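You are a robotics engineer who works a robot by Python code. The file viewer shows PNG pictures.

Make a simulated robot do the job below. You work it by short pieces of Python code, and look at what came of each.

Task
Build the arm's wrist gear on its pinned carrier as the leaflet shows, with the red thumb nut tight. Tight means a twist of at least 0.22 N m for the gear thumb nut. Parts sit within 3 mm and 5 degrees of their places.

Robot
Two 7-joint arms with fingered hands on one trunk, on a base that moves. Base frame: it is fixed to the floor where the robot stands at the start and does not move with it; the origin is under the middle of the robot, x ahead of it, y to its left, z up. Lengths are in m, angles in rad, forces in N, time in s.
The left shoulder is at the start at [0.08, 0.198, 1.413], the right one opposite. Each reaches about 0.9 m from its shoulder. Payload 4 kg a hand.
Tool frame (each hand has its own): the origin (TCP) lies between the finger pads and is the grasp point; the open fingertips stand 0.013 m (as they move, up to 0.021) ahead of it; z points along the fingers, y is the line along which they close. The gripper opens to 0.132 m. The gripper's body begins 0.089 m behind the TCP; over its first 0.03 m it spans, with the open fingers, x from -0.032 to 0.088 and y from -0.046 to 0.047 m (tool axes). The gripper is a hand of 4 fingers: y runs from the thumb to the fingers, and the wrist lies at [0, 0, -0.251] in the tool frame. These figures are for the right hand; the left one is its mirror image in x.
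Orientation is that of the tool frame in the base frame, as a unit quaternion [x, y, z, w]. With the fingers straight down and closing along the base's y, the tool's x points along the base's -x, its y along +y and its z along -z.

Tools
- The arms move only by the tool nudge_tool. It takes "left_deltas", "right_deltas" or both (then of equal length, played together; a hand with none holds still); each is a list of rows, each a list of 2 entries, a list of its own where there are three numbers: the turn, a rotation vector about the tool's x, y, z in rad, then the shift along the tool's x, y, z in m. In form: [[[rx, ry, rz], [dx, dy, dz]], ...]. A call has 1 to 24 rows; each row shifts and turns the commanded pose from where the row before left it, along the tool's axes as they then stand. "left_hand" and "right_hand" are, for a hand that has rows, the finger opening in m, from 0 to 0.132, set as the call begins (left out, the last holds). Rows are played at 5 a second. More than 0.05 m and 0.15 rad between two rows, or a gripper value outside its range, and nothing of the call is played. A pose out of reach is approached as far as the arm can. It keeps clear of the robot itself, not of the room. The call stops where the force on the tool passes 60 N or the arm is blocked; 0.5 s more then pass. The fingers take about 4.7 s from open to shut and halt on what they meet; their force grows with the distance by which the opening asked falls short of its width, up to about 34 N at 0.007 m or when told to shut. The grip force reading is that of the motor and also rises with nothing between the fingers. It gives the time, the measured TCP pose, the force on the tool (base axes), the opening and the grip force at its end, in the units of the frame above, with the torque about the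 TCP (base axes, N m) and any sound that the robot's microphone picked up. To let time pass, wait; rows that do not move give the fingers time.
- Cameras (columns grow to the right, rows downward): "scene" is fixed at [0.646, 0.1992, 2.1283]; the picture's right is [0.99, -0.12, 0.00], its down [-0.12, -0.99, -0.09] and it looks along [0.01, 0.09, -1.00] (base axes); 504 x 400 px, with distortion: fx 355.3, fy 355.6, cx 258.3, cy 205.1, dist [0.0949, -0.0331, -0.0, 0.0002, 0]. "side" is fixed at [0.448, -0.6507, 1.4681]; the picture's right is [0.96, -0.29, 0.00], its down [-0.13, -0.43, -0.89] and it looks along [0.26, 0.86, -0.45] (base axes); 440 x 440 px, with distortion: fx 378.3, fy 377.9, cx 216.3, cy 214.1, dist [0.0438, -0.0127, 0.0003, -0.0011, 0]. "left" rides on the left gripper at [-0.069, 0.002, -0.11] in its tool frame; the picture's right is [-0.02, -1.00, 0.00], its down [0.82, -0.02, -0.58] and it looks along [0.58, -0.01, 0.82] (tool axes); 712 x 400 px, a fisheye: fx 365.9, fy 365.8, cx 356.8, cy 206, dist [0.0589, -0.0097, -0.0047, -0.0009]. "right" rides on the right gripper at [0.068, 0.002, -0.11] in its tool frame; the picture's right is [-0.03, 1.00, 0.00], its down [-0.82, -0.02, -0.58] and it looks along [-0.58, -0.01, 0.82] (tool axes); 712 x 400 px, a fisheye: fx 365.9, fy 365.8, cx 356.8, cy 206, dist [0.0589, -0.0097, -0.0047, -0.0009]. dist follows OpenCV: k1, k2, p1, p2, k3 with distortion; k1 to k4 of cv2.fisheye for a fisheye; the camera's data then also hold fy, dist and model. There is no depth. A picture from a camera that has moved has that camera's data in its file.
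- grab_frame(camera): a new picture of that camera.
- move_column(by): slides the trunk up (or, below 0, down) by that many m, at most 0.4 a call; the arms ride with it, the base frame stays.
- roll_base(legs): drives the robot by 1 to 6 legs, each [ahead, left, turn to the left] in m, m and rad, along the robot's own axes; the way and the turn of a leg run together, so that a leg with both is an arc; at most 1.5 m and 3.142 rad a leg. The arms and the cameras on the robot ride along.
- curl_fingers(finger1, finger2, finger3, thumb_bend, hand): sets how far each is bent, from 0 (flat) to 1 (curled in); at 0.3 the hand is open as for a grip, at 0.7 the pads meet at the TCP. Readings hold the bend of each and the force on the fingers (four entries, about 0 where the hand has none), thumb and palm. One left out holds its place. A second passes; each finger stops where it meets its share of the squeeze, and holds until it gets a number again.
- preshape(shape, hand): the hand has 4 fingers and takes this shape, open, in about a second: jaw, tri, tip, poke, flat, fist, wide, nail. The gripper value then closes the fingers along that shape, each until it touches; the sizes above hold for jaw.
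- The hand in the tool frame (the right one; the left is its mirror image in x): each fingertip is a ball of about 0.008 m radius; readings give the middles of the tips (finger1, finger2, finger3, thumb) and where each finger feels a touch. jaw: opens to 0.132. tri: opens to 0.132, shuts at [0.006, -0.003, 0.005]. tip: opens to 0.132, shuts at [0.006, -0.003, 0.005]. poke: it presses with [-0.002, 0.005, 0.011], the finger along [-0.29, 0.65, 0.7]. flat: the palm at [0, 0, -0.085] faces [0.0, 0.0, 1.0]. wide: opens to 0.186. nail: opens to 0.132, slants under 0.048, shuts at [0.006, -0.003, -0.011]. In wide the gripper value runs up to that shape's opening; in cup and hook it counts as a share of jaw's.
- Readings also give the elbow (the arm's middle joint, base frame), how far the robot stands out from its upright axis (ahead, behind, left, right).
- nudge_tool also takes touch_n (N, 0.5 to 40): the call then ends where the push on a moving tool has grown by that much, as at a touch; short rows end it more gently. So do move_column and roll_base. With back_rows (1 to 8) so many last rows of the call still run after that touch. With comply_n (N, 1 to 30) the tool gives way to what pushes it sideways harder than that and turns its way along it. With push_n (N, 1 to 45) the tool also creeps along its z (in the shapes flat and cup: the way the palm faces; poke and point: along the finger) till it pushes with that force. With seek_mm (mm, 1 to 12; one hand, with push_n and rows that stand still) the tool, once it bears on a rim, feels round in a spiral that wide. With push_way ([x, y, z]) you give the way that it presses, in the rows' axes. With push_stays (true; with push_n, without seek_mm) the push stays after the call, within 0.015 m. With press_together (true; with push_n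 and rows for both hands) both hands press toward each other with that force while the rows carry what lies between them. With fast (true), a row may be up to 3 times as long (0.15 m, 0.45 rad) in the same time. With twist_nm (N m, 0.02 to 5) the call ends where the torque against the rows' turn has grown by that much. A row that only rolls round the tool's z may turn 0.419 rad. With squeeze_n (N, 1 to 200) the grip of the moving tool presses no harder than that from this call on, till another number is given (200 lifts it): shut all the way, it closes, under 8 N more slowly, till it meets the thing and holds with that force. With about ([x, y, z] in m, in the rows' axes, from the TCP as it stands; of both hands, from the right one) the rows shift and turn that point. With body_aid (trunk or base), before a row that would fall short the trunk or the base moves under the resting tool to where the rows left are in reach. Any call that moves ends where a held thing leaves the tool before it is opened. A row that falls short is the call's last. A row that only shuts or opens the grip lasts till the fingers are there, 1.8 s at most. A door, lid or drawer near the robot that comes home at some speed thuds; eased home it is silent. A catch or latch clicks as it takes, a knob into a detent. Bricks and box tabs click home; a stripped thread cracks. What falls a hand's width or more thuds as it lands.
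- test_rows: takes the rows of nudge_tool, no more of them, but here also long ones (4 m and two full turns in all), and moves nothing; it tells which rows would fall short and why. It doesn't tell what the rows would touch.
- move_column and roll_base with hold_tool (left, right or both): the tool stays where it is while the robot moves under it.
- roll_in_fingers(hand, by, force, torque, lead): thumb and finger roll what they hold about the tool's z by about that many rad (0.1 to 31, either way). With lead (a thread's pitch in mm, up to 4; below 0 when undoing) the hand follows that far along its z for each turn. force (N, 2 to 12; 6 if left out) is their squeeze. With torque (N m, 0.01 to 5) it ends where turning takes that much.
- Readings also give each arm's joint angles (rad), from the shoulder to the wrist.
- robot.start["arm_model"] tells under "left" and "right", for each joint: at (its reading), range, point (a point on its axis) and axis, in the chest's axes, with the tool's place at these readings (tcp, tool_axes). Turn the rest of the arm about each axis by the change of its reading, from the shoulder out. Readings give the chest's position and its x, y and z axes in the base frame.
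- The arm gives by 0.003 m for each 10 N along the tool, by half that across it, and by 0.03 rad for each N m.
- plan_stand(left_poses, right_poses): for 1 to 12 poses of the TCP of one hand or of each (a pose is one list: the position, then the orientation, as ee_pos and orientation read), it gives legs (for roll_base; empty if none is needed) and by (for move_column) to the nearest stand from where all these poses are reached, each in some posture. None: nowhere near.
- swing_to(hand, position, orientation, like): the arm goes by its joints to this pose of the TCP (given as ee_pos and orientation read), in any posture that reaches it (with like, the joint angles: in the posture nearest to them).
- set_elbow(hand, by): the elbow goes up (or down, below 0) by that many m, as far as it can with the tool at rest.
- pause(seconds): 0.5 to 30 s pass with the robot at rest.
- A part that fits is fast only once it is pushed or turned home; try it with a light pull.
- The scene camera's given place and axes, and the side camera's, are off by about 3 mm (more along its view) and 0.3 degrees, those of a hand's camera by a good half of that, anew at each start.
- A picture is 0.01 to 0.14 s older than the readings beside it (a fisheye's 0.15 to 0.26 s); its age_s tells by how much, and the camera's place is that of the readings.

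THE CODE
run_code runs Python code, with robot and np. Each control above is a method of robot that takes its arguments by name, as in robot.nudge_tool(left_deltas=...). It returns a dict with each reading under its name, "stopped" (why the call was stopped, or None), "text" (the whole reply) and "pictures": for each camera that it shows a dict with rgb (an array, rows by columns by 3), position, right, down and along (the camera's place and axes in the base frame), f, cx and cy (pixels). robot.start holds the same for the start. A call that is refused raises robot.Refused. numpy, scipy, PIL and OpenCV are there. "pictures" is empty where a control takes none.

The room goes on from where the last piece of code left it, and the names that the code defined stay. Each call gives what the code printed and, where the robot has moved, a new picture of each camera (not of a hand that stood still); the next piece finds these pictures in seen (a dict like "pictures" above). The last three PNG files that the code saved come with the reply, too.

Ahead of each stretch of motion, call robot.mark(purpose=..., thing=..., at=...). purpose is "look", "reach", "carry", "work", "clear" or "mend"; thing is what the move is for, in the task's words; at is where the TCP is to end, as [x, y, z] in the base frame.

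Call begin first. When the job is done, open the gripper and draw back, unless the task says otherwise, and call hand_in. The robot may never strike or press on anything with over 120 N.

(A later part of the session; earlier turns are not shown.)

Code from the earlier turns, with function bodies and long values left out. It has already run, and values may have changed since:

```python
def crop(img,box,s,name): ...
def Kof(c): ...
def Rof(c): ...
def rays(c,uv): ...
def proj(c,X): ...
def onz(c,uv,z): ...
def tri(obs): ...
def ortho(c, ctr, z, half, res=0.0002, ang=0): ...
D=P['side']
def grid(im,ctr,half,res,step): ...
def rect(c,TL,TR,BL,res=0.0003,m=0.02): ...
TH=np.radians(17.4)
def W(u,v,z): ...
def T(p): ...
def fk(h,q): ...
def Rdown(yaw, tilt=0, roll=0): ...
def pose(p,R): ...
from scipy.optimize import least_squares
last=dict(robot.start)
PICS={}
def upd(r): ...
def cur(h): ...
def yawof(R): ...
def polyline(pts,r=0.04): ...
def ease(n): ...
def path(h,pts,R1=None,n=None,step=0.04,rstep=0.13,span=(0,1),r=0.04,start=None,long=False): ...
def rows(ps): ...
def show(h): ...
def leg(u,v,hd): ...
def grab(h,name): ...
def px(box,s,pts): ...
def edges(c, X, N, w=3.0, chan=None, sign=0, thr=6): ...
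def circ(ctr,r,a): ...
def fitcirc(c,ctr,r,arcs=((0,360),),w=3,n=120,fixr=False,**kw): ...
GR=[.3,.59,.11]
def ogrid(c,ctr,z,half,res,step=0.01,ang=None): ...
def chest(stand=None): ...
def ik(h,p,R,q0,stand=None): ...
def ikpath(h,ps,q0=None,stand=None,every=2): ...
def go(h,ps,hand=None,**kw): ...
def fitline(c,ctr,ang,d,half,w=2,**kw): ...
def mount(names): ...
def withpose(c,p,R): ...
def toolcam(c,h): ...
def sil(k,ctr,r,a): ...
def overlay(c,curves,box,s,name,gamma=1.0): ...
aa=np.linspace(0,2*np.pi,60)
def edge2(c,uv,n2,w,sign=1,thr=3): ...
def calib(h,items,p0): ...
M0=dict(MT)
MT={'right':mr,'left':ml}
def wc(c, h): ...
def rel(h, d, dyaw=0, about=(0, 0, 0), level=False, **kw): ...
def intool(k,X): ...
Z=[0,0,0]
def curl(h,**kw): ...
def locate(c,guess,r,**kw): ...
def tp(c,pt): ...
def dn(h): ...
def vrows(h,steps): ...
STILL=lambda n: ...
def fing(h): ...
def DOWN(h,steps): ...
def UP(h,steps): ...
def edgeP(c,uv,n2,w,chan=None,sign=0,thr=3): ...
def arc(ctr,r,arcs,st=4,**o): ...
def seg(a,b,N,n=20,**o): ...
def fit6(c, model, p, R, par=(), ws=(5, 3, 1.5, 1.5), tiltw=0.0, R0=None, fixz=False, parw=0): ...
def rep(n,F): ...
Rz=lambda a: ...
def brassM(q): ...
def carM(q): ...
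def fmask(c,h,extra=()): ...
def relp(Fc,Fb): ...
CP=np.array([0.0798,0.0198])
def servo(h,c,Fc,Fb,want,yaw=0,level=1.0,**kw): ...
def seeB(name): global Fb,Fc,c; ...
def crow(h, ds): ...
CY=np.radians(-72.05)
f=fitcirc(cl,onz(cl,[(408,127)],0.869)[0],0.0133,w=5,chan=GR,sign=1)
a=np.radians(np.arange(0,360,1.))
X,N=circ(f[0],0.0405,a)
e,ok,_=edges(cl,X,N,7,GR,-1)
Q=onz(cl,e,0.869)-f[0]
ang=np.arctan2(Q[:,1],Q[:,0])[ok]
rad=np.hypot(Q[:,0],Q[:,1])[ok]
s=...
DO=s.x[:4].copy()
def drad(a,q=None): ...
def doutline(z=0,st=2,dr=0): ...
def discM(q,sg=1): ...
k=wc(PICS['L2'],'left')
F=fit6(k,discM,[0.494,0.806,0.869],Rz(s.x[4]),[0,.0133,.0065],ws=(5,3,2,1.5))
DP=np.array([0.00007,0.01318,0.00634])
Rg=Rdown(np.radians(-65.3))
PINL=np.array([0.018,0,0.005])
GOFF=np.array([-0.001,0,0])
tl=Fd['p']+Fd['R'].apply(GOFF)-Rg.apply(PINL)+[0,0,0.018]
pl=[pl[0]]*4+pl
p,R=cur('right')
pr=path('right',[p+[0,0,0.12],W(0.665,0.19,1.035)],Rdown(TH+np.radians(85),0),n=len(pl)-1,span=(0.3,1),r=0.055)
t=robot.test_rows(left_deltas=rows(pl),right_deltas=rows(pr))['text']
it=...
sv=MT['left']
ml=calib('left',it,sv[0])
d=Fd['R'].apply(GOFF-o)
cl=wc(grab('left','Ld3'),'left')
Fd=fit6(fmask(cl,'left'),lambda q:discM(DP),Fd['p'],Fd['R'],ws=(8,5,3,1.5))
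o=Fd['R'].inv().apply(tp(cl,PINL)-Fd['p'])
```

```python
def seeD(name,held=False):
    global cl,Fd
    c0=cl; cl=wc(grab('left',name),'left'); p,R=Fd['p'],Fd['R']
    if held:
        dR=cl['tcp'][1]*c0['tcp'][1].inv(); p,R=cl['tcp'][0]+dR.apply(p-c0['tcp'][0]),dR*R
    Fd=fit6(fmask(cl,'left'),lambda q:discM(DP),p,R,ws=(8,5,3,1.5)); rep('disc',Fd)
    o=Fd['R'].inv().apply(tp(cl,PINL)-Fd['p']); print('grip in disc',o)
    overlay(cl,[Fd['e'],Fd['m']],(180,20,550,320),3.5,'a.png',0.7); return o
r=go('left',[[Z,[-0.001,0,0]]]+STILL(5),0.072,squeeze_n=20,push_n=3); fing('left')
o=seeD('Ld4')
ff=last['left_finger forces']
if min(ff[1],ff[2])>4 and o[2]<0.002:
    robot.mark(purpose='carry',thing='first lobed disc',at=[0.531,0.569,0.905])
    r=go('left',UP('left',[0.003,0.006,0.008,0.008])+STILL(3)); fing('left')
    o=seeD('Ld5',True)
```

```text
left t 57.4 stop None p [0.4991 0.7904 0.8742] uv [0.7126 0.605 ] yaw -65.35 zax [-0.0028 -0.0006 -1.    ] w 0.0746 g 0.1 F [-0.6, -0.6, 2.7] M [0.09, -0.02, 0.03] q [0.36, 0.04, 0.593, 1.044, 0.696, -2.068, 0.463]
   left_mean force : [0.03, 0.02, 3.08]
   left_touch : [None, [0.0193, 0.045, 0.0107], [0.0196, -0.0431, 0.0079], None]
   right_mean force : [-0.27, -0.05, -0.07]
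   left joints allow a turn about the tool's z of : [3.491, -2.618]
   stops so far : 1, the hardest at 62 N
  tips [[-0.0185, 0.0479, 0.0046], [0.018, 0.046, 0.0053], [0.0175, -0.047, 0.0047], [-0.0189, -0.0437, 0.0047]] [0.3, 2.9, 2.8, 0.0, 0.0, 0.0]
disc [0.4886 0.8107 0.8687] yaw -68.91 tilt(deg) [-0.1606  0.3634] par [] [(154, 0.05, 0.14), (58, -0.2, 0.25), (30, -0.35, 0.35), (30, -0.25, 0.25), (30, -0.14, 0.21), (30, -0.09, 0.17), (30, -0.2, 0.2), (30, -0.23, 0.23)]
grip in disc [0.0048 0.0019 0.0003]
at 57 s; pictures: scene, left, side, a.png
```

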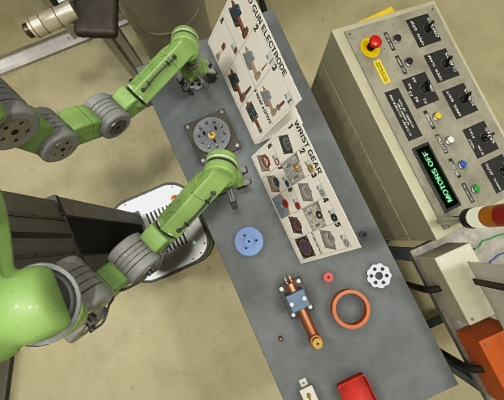

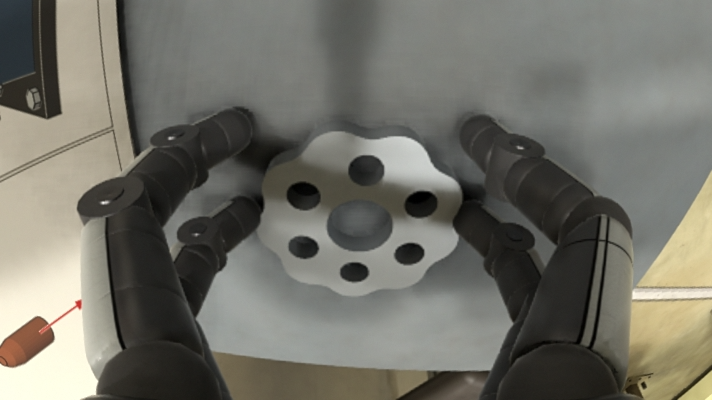

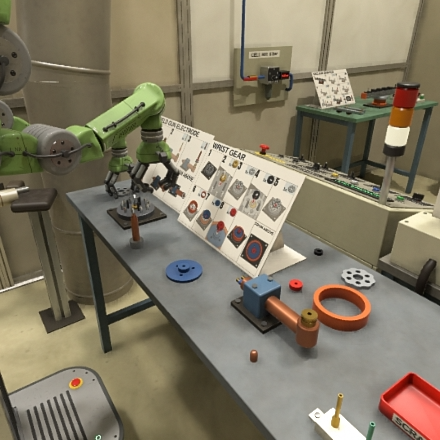

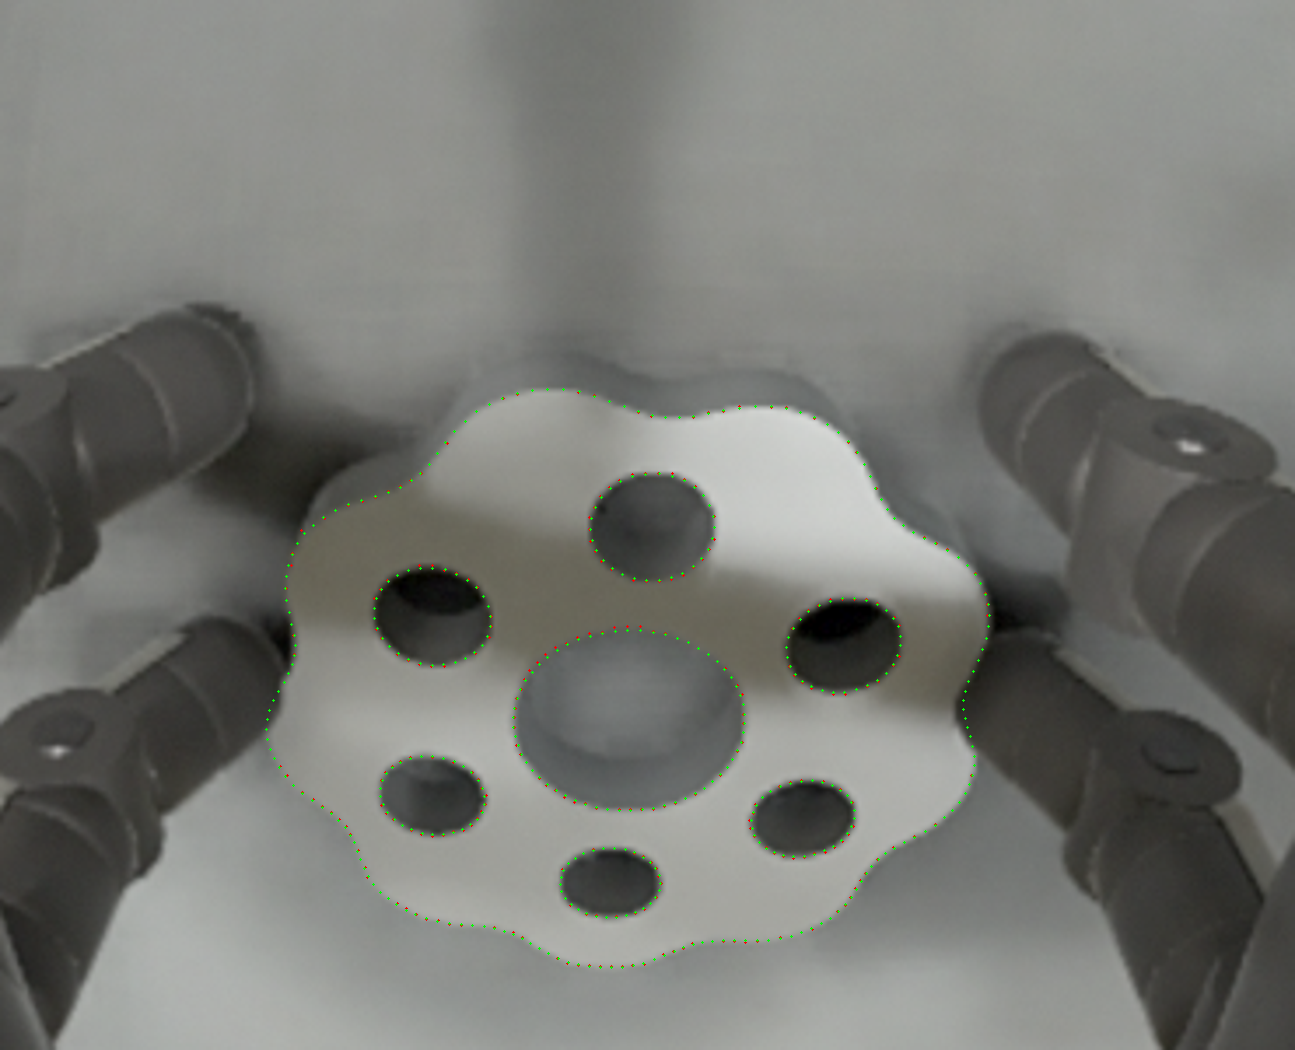

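```python
r=upd(robot.pause(seconds=0.6)); show('left'); fing('left'); print(r.get('left_touch'),r['left_mean force'])
o=seeD('Ld5')
print([Fd['R'].inv().apply(tp(cl,t)-Fd['p'])*1e3 for t in cl['tips']])
k=toolcam(cl,'left')
overlay(k,[proj(k,sil(k,t,0.008,aa)) for t in k['tips']],(180,80,550,320),4,'a.png',0.6)
```

```text
left t 58.0 stop None p [0.4994 0.7904 0.8745] uv [0.7129 0.6049] yaw -65.35 zax [ 0.0005  0.0044 -1.    ] w 0.0735 g 0.0 F [-0.3, -0.1, 2.3] M [0.04, -0.2, 0.04] q [0.36, 0.037, 0.593, 1.049, 0.696, -2.065, 0.461]
  tips [[-0.018, 0.0443, 0.0051], [0.0181, 0.0465, 0.0063], [0.0186, -0.0463, 0.0045], [-0.0189, -0.0437, 0.0047]] [2.0, 3.5, 3.3, 0.0, 0.1, 0.1]
[[-0.019, 0.0459, 0.0153], [0.0201, 0.0428, 0.0084], [0.0204, -0.0406, 0.0055], None] [-1.14, -0.16, 2.36]
disc [0.4891 0.811  0.8697] yaw -68.82 tilt(deg) [-0.1529  0.2866] par [] [(150, 0.05, 0.13), (50, -0.21, 0.26), (30, -0.37, 0.37), (30, -0.3, 0.31), (30, -0.15, 0.19), (30, -0.23, 0.24), (30, -0.17, 0.17), (30, -0.27, 0.27)]
grip in disc [0.0049 0.0015 0.0002]
[array([38.1407, 47.8989, -0.0878]), array([ 1.9651, 47.9245, -0.991 ]), array([  7.0633, -44.74  ,   0.6299]), array([ 44.3361, -39.888 ,   0.1313])]
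at 58 s; pictures: scene, side, a.png
```

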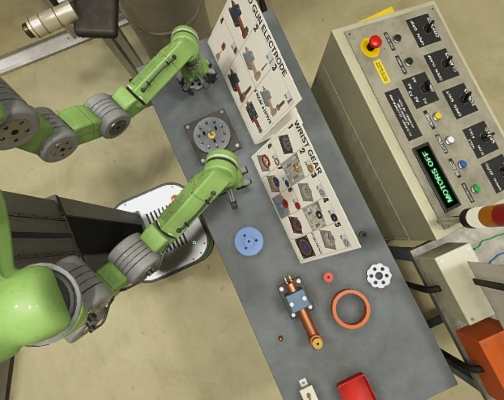

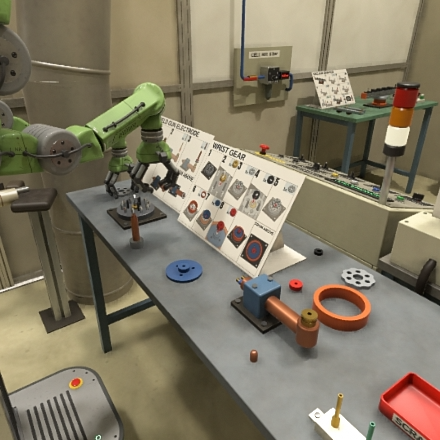

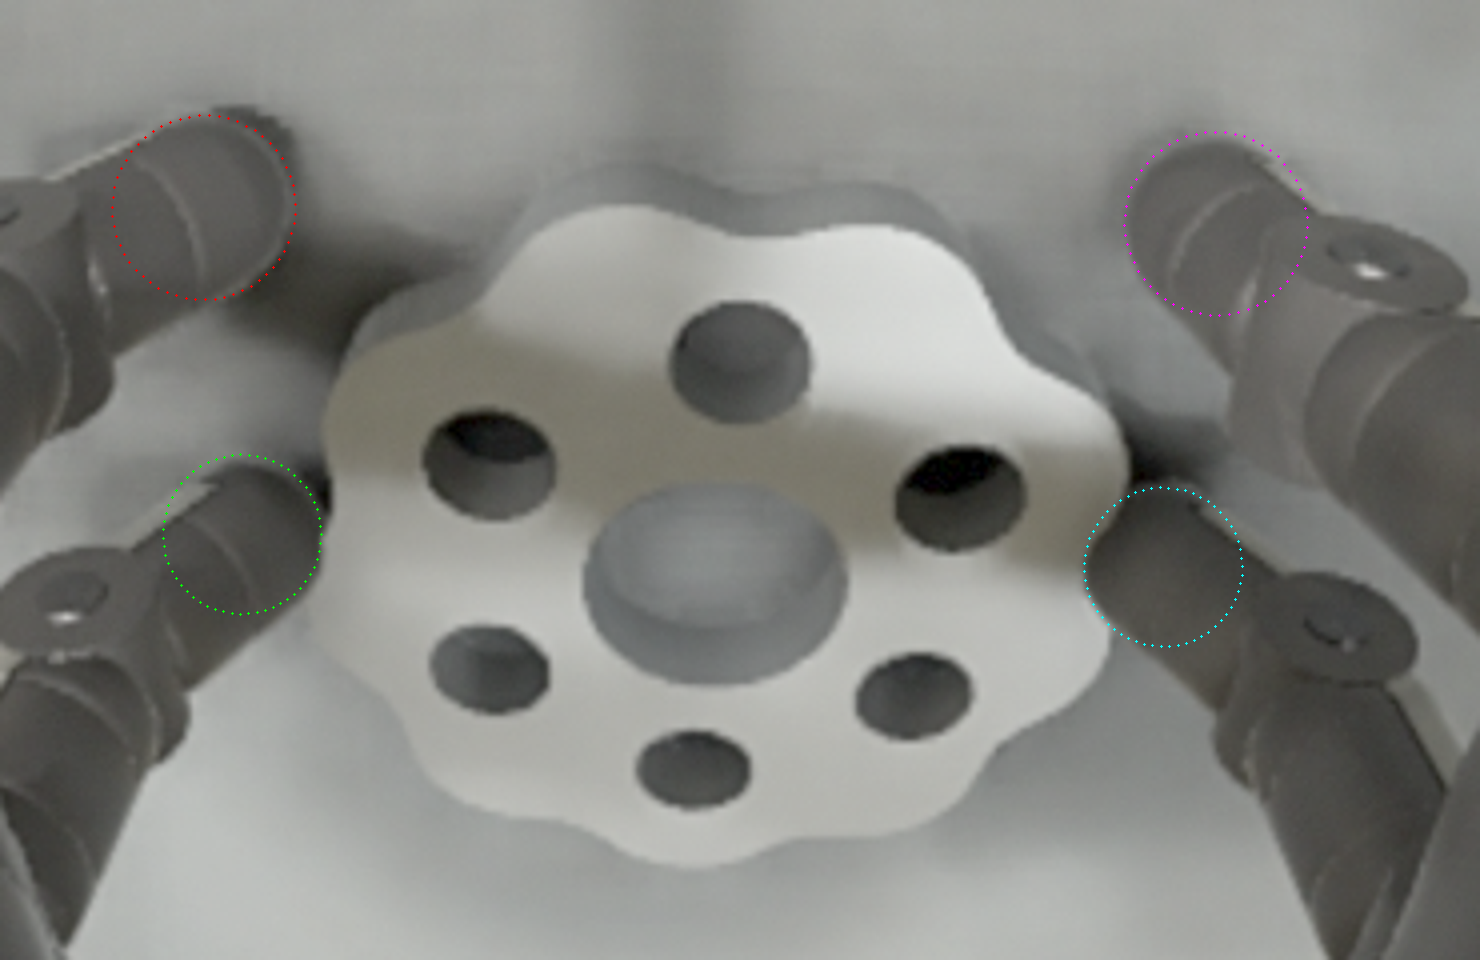

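```python
def yawF(F): M=F['R'].as_matrix(); return np.arctan2(M[1,0],M[0,0])
GOFF=0.0018*np.array([np.cos(np.radians(100)),np.sin(np.radians(100)),0])
dy=yawF(Fd)+np.radians(10)-yawof(cl['tcp'][1]); d=Fd['R'].apply(GOFF-o); d[2]=0.002; print(np.degrees(dy),d)
robot.mark(purpose='mend',thing='first lobed disc',at=list(cur('left')[0]+d))
r=go('left',STILL(2)+rows(rel('left',d,dy,PINL,n=3))+STILL(1),0.096); fing('left')
o=seeD('Ld6'); print([Fd['R'].inv().apply(tp(cl,t)-Fd['p'])*1e3 for t in cl['tips']], np.degrees(yawF(Fd)+np.radians(10)-yawof(cl['tcp'][1])),(GOFF-o))
```

```text
6.550048854087451 [-0.0016  0.0049  0.002 ]
left t 60.2 stop None p [0.5015 0.7974 0.8749] uv [0.717  0.6109] yaw -58.98 zax [-0.0062  0.0012 -1.    ] w 0.0967 g 0.1 F [-0.3, -0.2, 0.2] M [-0.04, -0.02, -0.01] q [0.368, 0.049, 0.602, 1.023, 0.693, -2.063, 0.564]
   left joints allow a turn about the tool's z of : [3.491, -2.443]
   stops so far : 1, the hardest at 62 N
  tips [[-0.0178, 0.0565, 0.005], [0.0178, 0.0563, 0.0057], [0.0177, -0.0555, 0.005], [-0.018, -0.0557, 0.0043]] [0.0, 0.0, 0.0, 0.0, 0.1, 0.0]
disc [0.4898 0.8124 0.8693] yaw -68.62 tilt(deg) [-0.1419  0.3692] par [] [(179, 0.09, 0.15), (60, -0.22, 0.26), (30, -0.36, 0.36), (30, -0.17, 0.2), (30, -0.25, 0.25), (30, -0.05, 0.18), (30, -0.22, 0.25), (30, -0.26, 0.26)]
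grip in disc [0.0007 0.0017 0.0004]
[array([26.5895, 63.3851, -0.2028]), array([-8.4829, 57.2428, -0.5038]), array([ 10.2876, -52.9679,   0.503 ]), array([ 45.5254, -47.2033,   0.804 ])] 0.3919826561173388 [-0.001   0.0001 -0.0004]
at 60 s; pictures: scene, left, side, a.png
```

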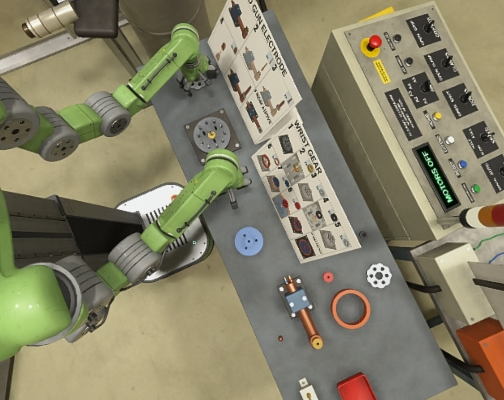

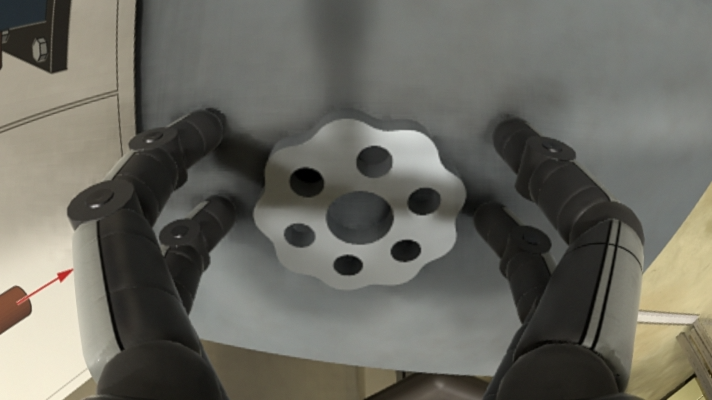

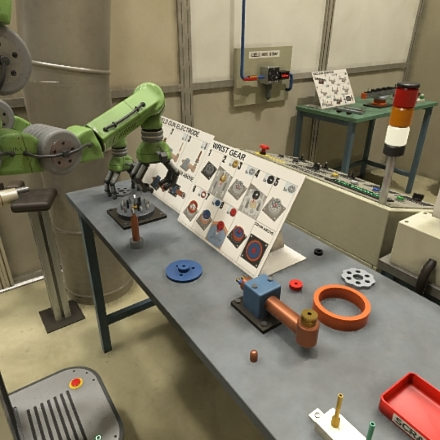

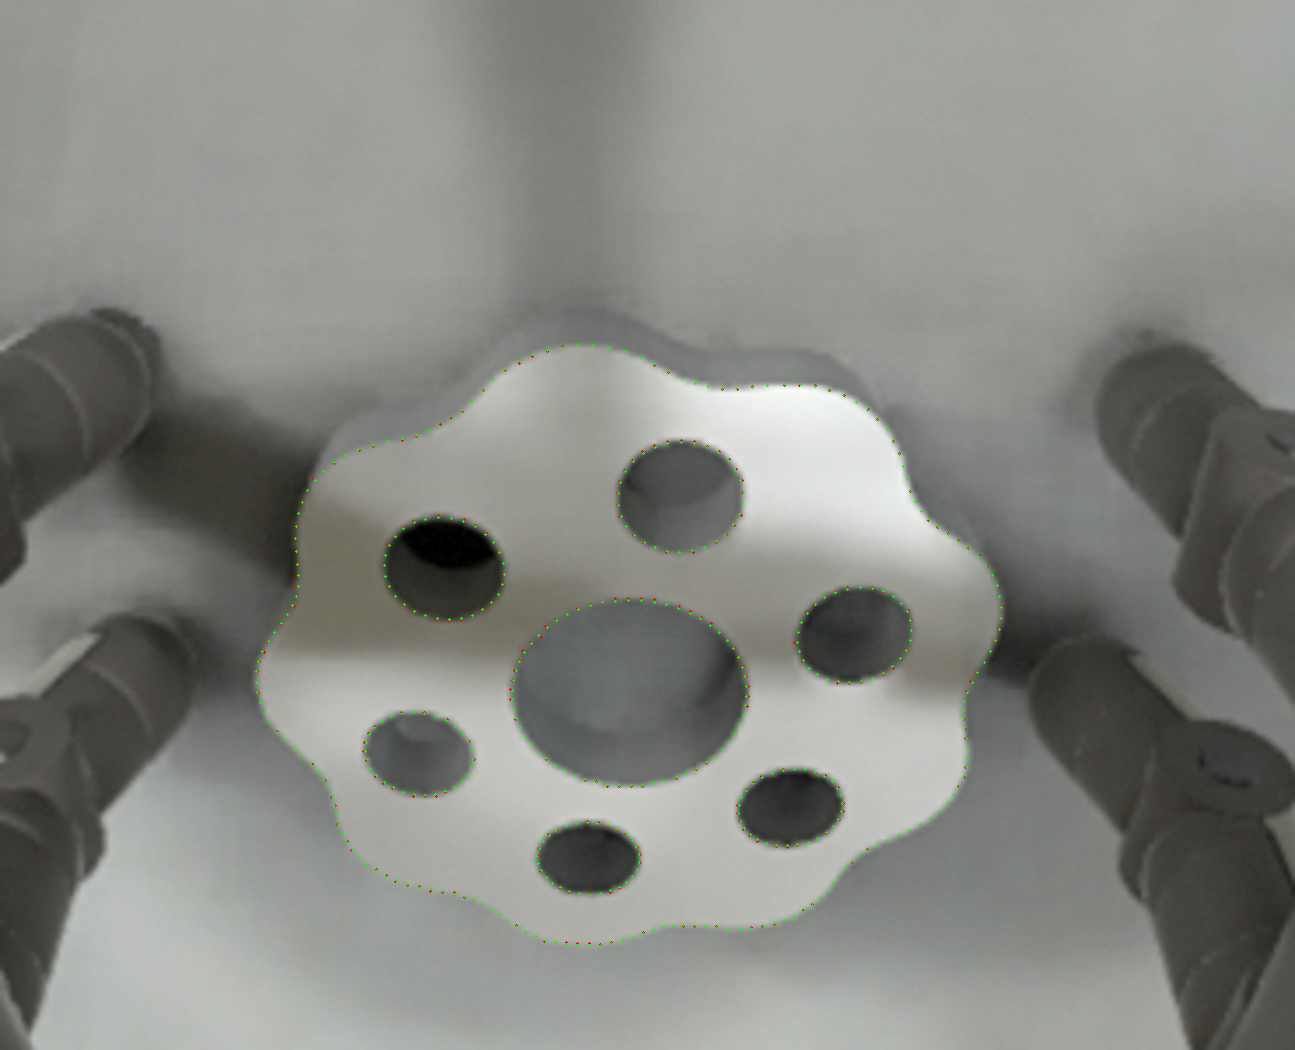

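```python
r=go('left',[[[0,0,-0.007],[0.001,0,0]]]+STILL(1)+[[Z,[0,0,0.0007]]]+STILL(1))
r=go('left',STILL(6),0.068,squeeze_n=24,push_n=2.5); fing('left')
o=seeD('Ld7'); print([Fd['R'].inv().apply(tp(cl,t)-Fd['p'])*1e3 for t in cl['tips']])
```

```text
left t 61.1 stop None p [0.4997 0.7969 0.8745] uv [0.7151 0.611 ] yaw -58.57 zax [-0.0054 -0.0015 -1.    ] w 0.0967 g 0.0 F [0.1, -0.2, -0.2] M [-0.02, -0.01, -0.03] q [0.372, 0.051, 0.6, 1.019, 0.691, -2.061, 0.567]
   left joints allow a turn about the tool's z of : [3.665, -2.443]
   stops so far : 1, the hardest at 62 N
left t 64.0 stop None p [0.4999 0.7967 0.8746] uv [0.7153 0.6108] yaw -58.51 zax [-0.0008  0.0027 -1.    ] w 0.0711 g 0.1 F [-0.1, -0.4, 2.8] M [0.12, -0.1, 0.02] q [0.37, 0.049, 0.6, 1.023, 0.688, -2.054, 0.565]
   left_mean force : [-0.9, -0.17, 2.45]
   left_touch : [None, [0.0174, 0.0414, 0.0078], [0.0184, -0.04, 0.0044], None]
   right_mean force : [-0.12, 0.01, 0.05]
   left joints allow a turn about the tool's z of : [3.491, -2.443]
   stops so far : 1, the hardest at 62 N
  tips [[-0.0178, 0.0413, 0.0049], [0.0185, 0.0458, 0.0049], [0.0173, -0.0461, 0.0051], [-0.0189, -0.0426, 0.0041]] [0.3, 9.3, 8.8, 0.0, 0.0, 0.2]
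disc [0.4899 0.8112 0.8688] yaw -68.91 tilt(deg) [-0.2894  0.4071] par [] [(151, 0.07, 0.14), (60, -0.14, 0.19), (30, -0.32, 0.32), (30, -0.25, 0.27), (30, -0.27, 0.27), (30, -0.14, 0.21), (30, -0.13, 0.17), (30, -0.32, 0.32)]
grip in disc [-0.0006  0.0015  0.0004]
[array([27.1875, 48.5604,  0.1607]), array([-9.3276, 46.4642,  0.6007]), array([  8.3644, -43.7244,   0.2965]), array([ 43.3555, -33.7753,   0.8655])]
at 64 s; pictures: scene, left, side, a.png
```

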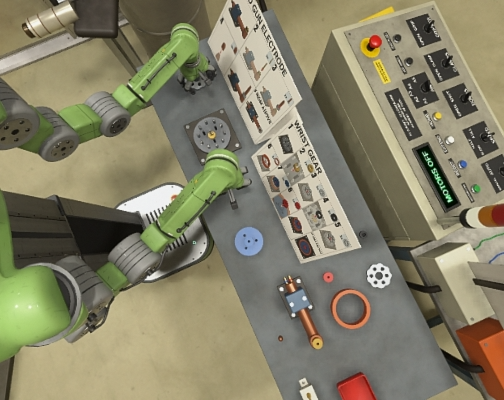

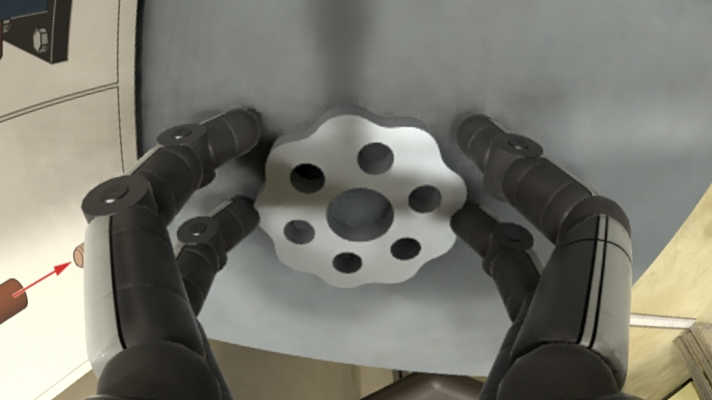

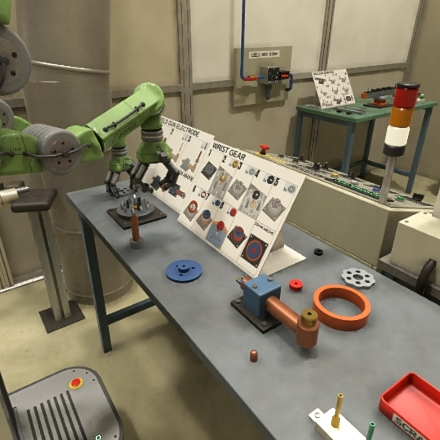

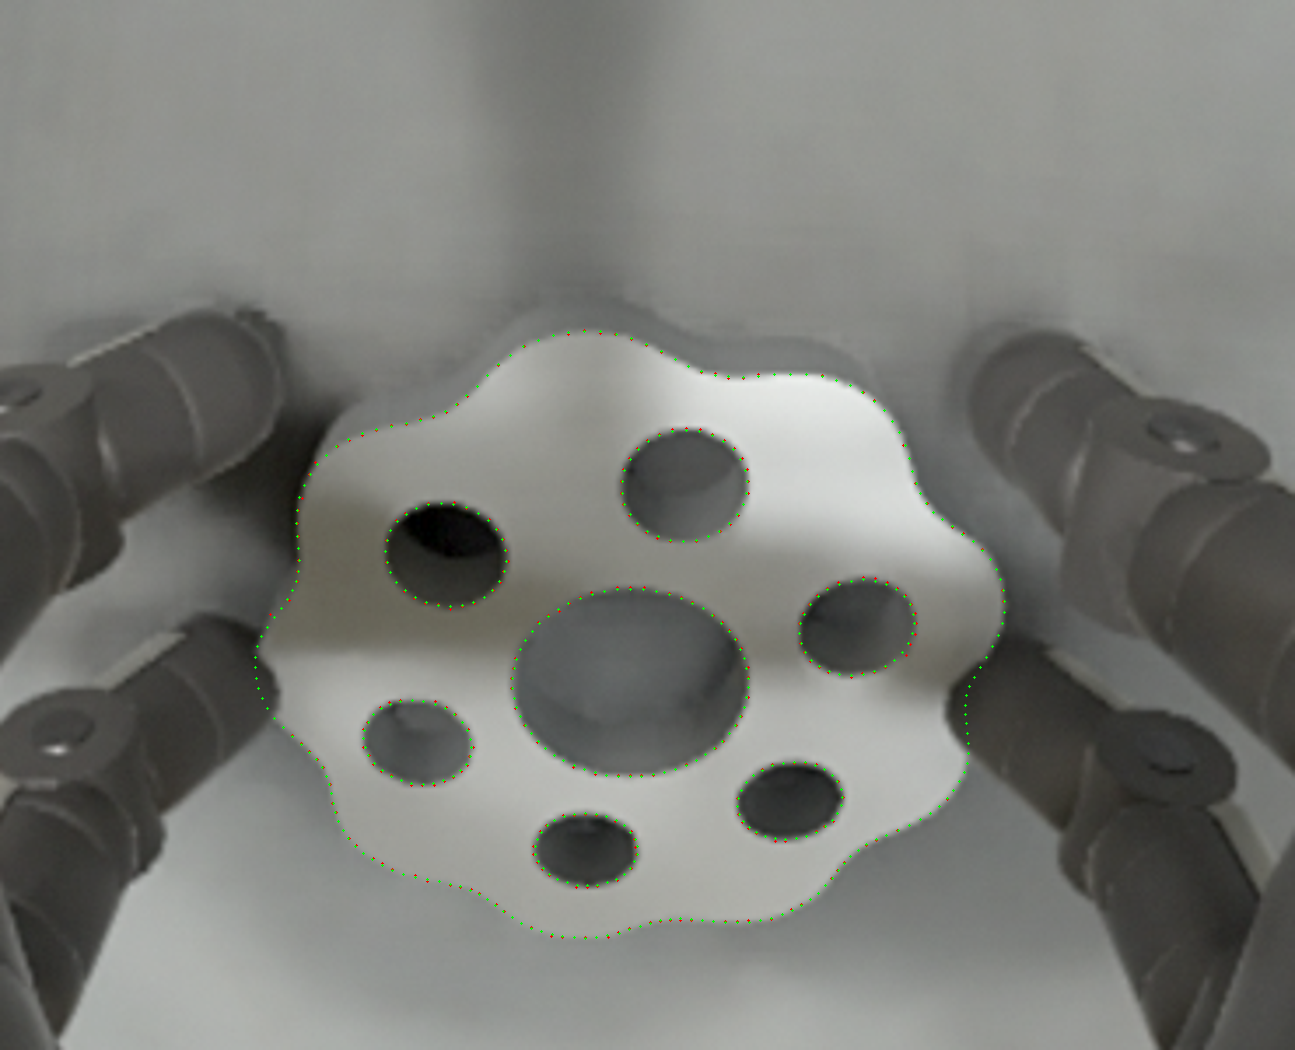

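```python
robot.mark(purpose='carry',thing='first lobed disc',at=[0.508,0.586,0.915])
r=go('left',UP('left',[0.003,0.006,0.008,0.005])+STILL(3)); fing('left')
o=seeD('Ld8',True)
```

```text
left t 65.9 stop None p [0.5003 0.7971 0.8941] uv [0.7158 0.611 ] yaw -58.51 zax [-0.0017  0.001  -1.    ] w 0.0707 g 0.1 F [0.3, -0.1, -3.1] M [-0.07, -0.04, -0.02] q [0.372, 0.024, 0.66, 1.037, 0.735, -2.133, 0.609]
   left_mean force : [-0.08, -0.12, -2.56]
   left_touch : [None, [0.0183, 0.0406, 0.0049], [0.0192, -0.0403, 0.0046], None]
   right_mean force : [-0.12, -0.31, 0.09]
   left joints allow a turn about the tool's z of : [3.665, -2.443]
   stops so far : 1, the hardest at 62 N
  tips [[-0.0178, 0.0413, 0.0049], [0.0185, 0.0458, 0.0049], [0.0175, -0.0452, 0.0056], [-0.0189, -0.0426, 0.0041]] [0.0, 14.7, 15.0, 0.0, 0.0, 0.1]
disc [0.49   0.8124 0.8881] yaw -69.17 tilt(deg) [ 0.5357 -0.8973] par [] [(137, 0.1, 0.17), (60, -0.12, 0.17), (30, -0.27, 0.27), (30, -0.36, 0.36), (30, -0.26, 0.26), (30, -0.15, 0.2), (30, -0.18, 0.2), (29, -0.2, 0.2)]
grip in disc [-0.0007  0.0015  0.0009]
at 66 s; pictures: scene, left, side, a.png
```

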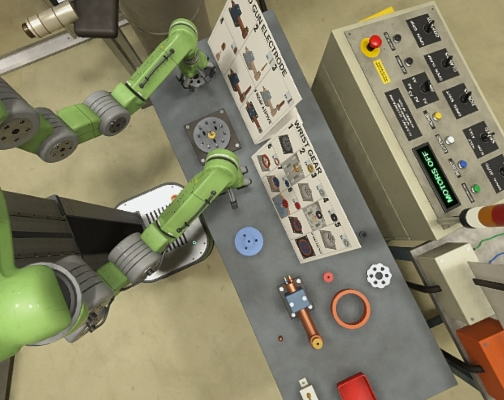

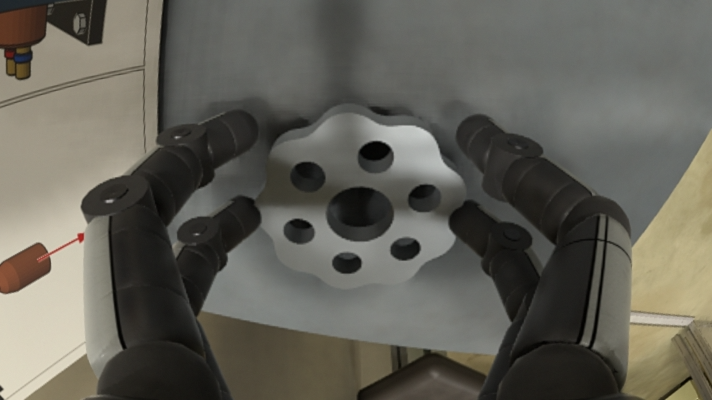

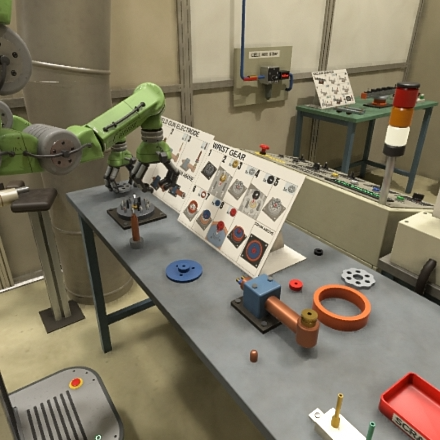

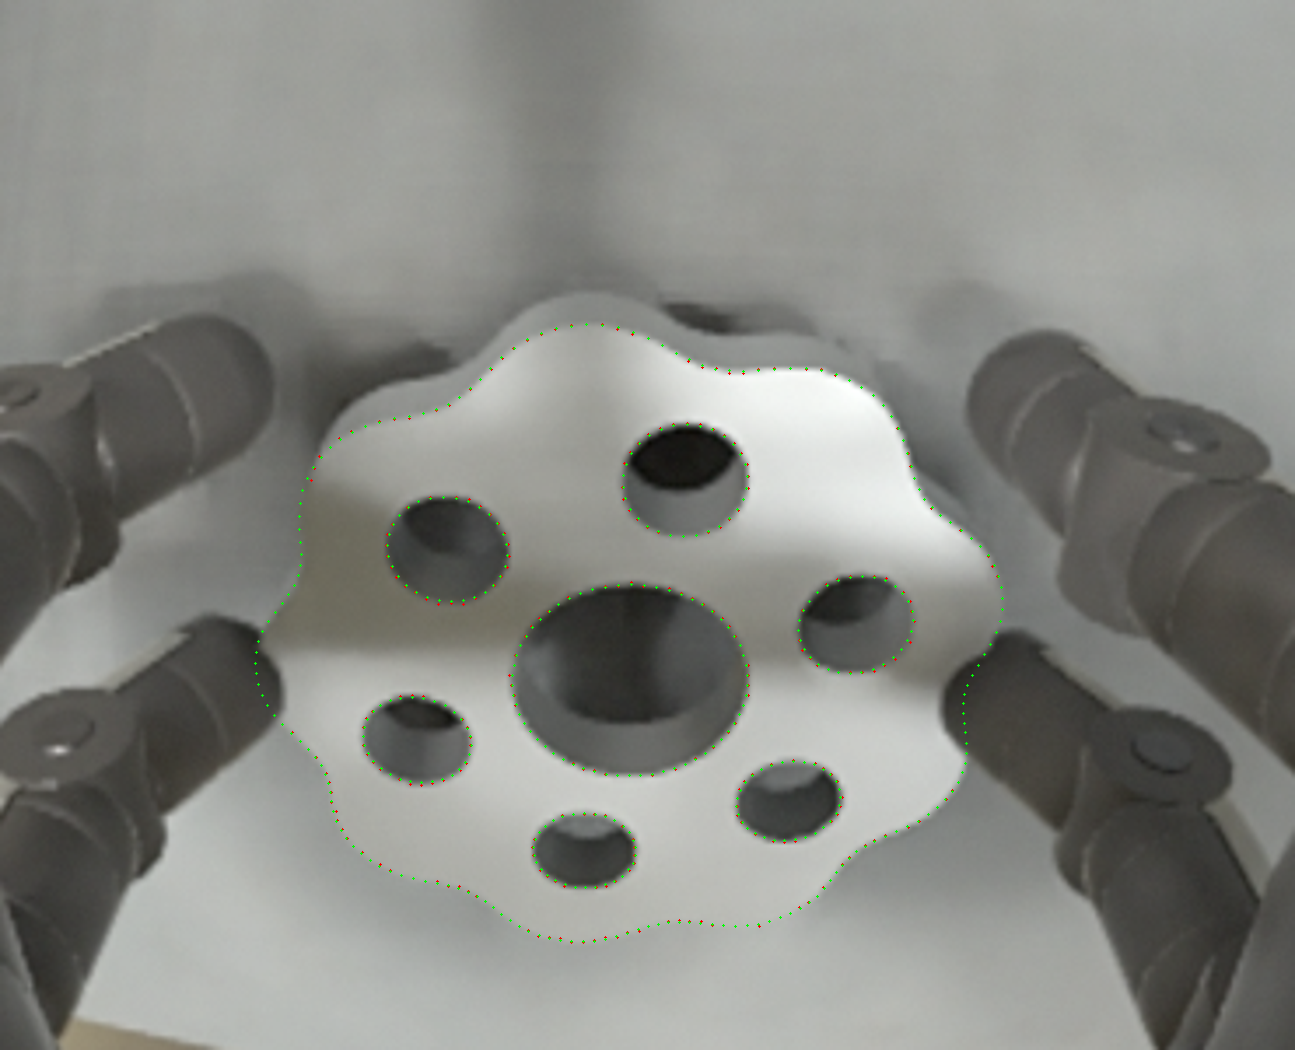

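```python
Fd['R']=Fd['R']*Rz(np.radians(120))   # same disc, next valley-with-hole as its x
FcL=dict(p=np.array([0.5255,0.5885,0.888]),R=Rz(CY))
ps=servo('left',cl,FcL,Fd,[0.002,0,0.075],level=0)
pt,Rt=ps[-1]; p,R=cur('left'); print(pt,np.degrees(yawof(Rt)))
pl=path('left',[[p[0],p[1],0.99],[pt[0],pt[1],0.99],pt],Rt,span=(0.05,0.97),r=0.05,rstep=0.14)
t=robot.test_rows(left_deltas=rows(pl))['text']; print(len(pl),t)
def pinsM(z=0.0222):
    return [arc([.046*np.cos(b),.046*np.sin(b),z],0.0031,((0,360),),20) for b in np.radians(np.arange(0,360,36))]
def seeDC(name,want=(0.002,0,0)):
    global FcL
    seeD(name,True)
    ex=np.vstack([proj(cl,Fd['p']+Fd['R'].apply(doutline(z)[0])) for z in(0,-0.01)])
    FcL=fit6(fmask(cl,'left',[ex]),lambda q:carM(CP),FcL['p'],FcL['R'],ws=(7,4,2,1.5),tiltw=300,R0=Rz(0)); rep('car',FcL)
    pins=np.vstack([proj(cl,FcL['p']+FcL['R'].apply(X)) for X,_,_ in pinsM()]+[proj(cl,FcL['p']+FcL['R'].apply(circ([0,0,0.055],0.003,aa[::3])[0]))]+[proj(cl,FcL['p']+FcL['R'].apply(circ([.026*np.cos(b),.026*np.sin(b),0.028],0.002,aa[::3])[0])) for b in np.radians([0,120,240])])
    overlay(cl,[FcL['e'],Fd['e'],pins],(150,0,570,320),3.5,'a.png',0.7)
    return relp(FcL,Fd)
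if 'every row' in t:
    r=go('left',rows(pl)+STILL(1)); fing('left')
    d,e=seeDC('Le0')
```

```text
[0.5081 0.5844 0.969 ] 178.61259100568734
20 every row is in reach
left fingertips at the last pose, as now bent (base frame): [[0.49, 0.542, 0.965], [0.526, 0.537, 0.965], [0.528, 0.628, 0.965], [0.491, 0.626, 0.965]]
left t 70.1 stop None p [0.5084 0.5846 0.9694] uv [0.66   0.4058] yaw 178.28 zax [-0.0059  0.0061 -1.    ] w 0.0705 g 0.1 F [-0.5, -0.8, -2.5] M [-0.05, 0.02, 0.0] q [-0.124, -0.312, 0.871, 1.421, 1.073, -2.621, -0.702]
   left_touch : [None, [0.0176, 0.0403, 0.0049], [0.0185, -0.0404, 0.0051], None]
   left joints allow a turn about the tool's z of : [2.443, -4.014]
   stops so far : 1, the hardest at 62 N
  tips [[-0.0178, 0.0413, 0.0049], [0.0177, 0.0444, 0.0046], [0.0175, -0.0452, 0.0056], [-0.0189, -0.0426, 0.0041]] [0.0, 21.5, 21.9, 0.1, 0.0, 0.0]
disc [0.5265 0.5856 0.9624] yaw -72.54 tilt(deg) [-0.8352 -0.1359] par [] [(147, 0.06, 0.16), (60, -0.09, 0.2), (30, -0.09, 0.14), (30, 0.01, 0.1), (30, -0.22, 0.24), (30, -0.21, 0.23), (30, -0.29, 0.29), (30, -0.35, 0.35)]
grip in disc [ 0.0016 -0.0002  0.0008]
car [0.5256 0.5899 0.8868] yaw -72.31 tilt(deg) [-0.0013  0.0648] par [] [(72, -0.06, 0.35), (12, -0.08, 0.2), (19, 0.06, 0.36), 0, (16, 0.01, 0.23)]
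rel mm [ 4.5006 -0.5526 75.6039] yaw,pitch,roll [-0.2345 -0.0622  0.8554]
at 70 s; pictures: scene, left, side, a.png
```

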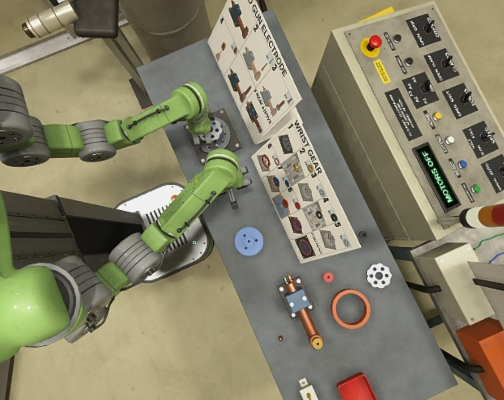

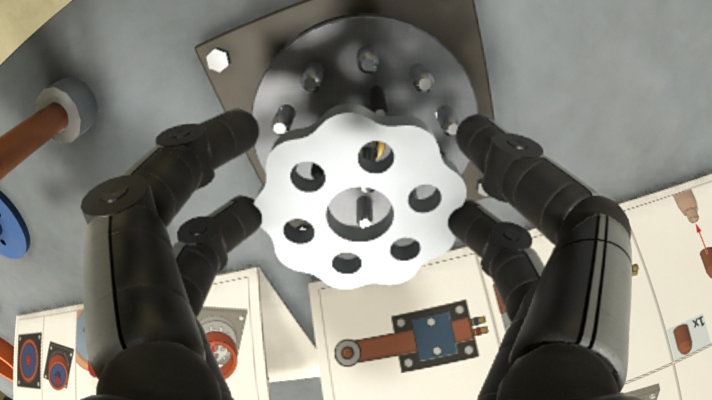

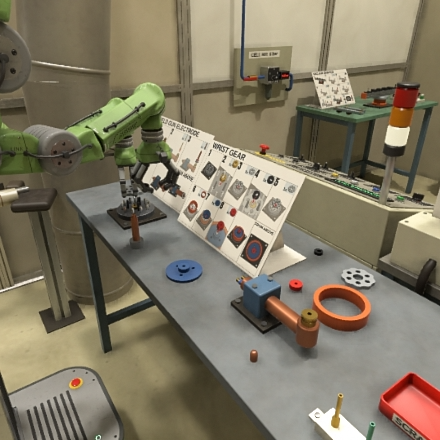

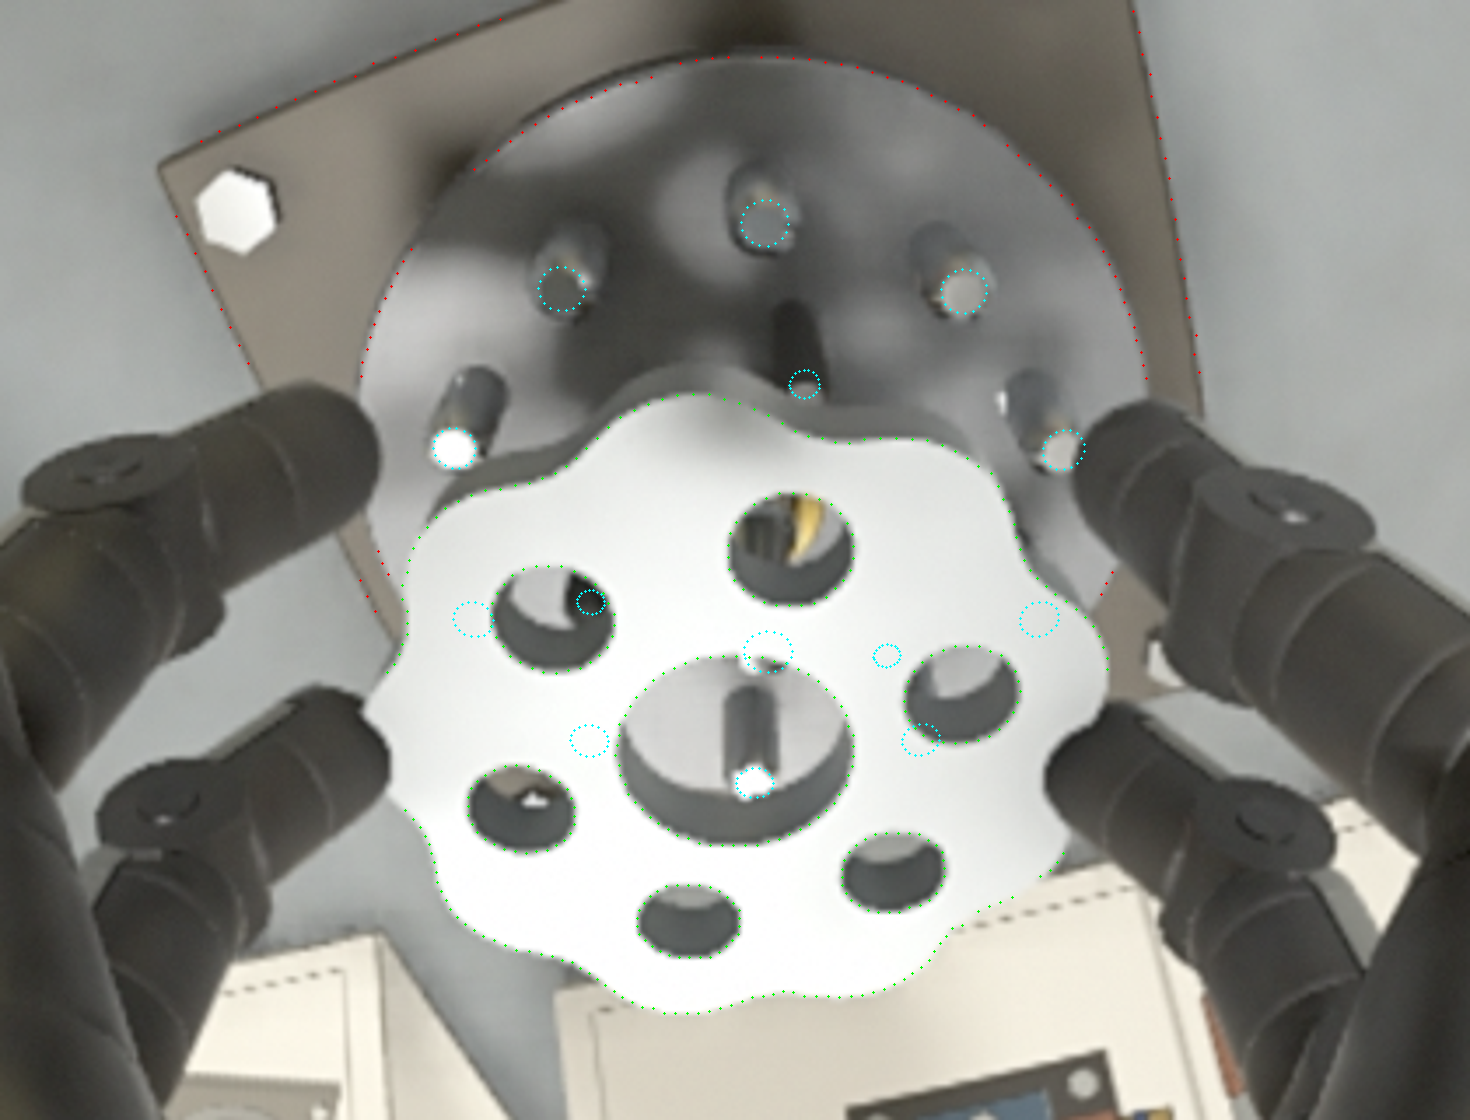

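```python
ps=servo('left',cl,FcL,Fd,[0.002,0,0.041],level=0.7,step=0.01); print(ps[-1][0]-ps[0][0])
r=go('left',rows(ps)+STILL(2)); fing('left')
d,e=seeDC('Le1')
```

```text
[-0.0002  0.0025 -0.0344]
left t 71.6 stop None p [0.5092 0.5869 0.9354] uv [0.6614 0.4078] yaw 178.85 zax [-0.012   0.0001 -0.9999] w 0.0705 g 0.0 F [0.0, -0.2, -2.7] M [0.03, 0.04, -0.02] q [-0.115, -0.265, 0.735, 1.44, 0.963, -2.478, -0.815]
   left_mean force : [0.31, 0.1, -2.98]
   left_touch : [None, [0.0182, 0.0411, 0.0046], [0.0187, -0.0396, 0.0051], None]
   right_mean force : [-0.35, 0.21, 0.07]
   left joints allow a turn about the tool's z of : [2.443, -4.014]
   stops so far : 1, the hardest at 62 N
  tips [[-0.0178, 0.0413, 0.0049], [0.0177, 0.0444, 0.0046], [0.0175, -0.0452, 0.0056], [-0.0189, -0.0426, 0.0041]] [0.0, 21.3, 22.0, 0.0, 0.1, 0.0]
disc [0.5266 0.5878 0.9293] yaw -72.05 tilt(deg) [-0.5736  0.1756] par [] [(144, 0.01, 0.13), (53, 0.02, 0.2), (30, -0.05, 0.15), (30, -0.01, 0.16), (30, -0.08, 0.16), (30, -0.21, 0.21), (30, -0.12, 0.16), (30, -0.27, 0.27)]
grip in disc [ 0.0016 -0.0001  0.0008]
car [0.5266 0.5883 0.8898] yaw -71.98 tilt(deg) [-0.0438  0.0308] par [] [(39, -0.04, 0.23), (16, -0.07, 0.19), (17, 0.05, 0.35), (2, -0.35, 0.35), (19, -0.02, 0.3)]
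rel mm [ 0.4549 -0.122  39.5176] yaw,pitch,roll [-0.0677 -0.3016  0.459 ]
at 72 s; pictures: scene, left, side, a.png
```

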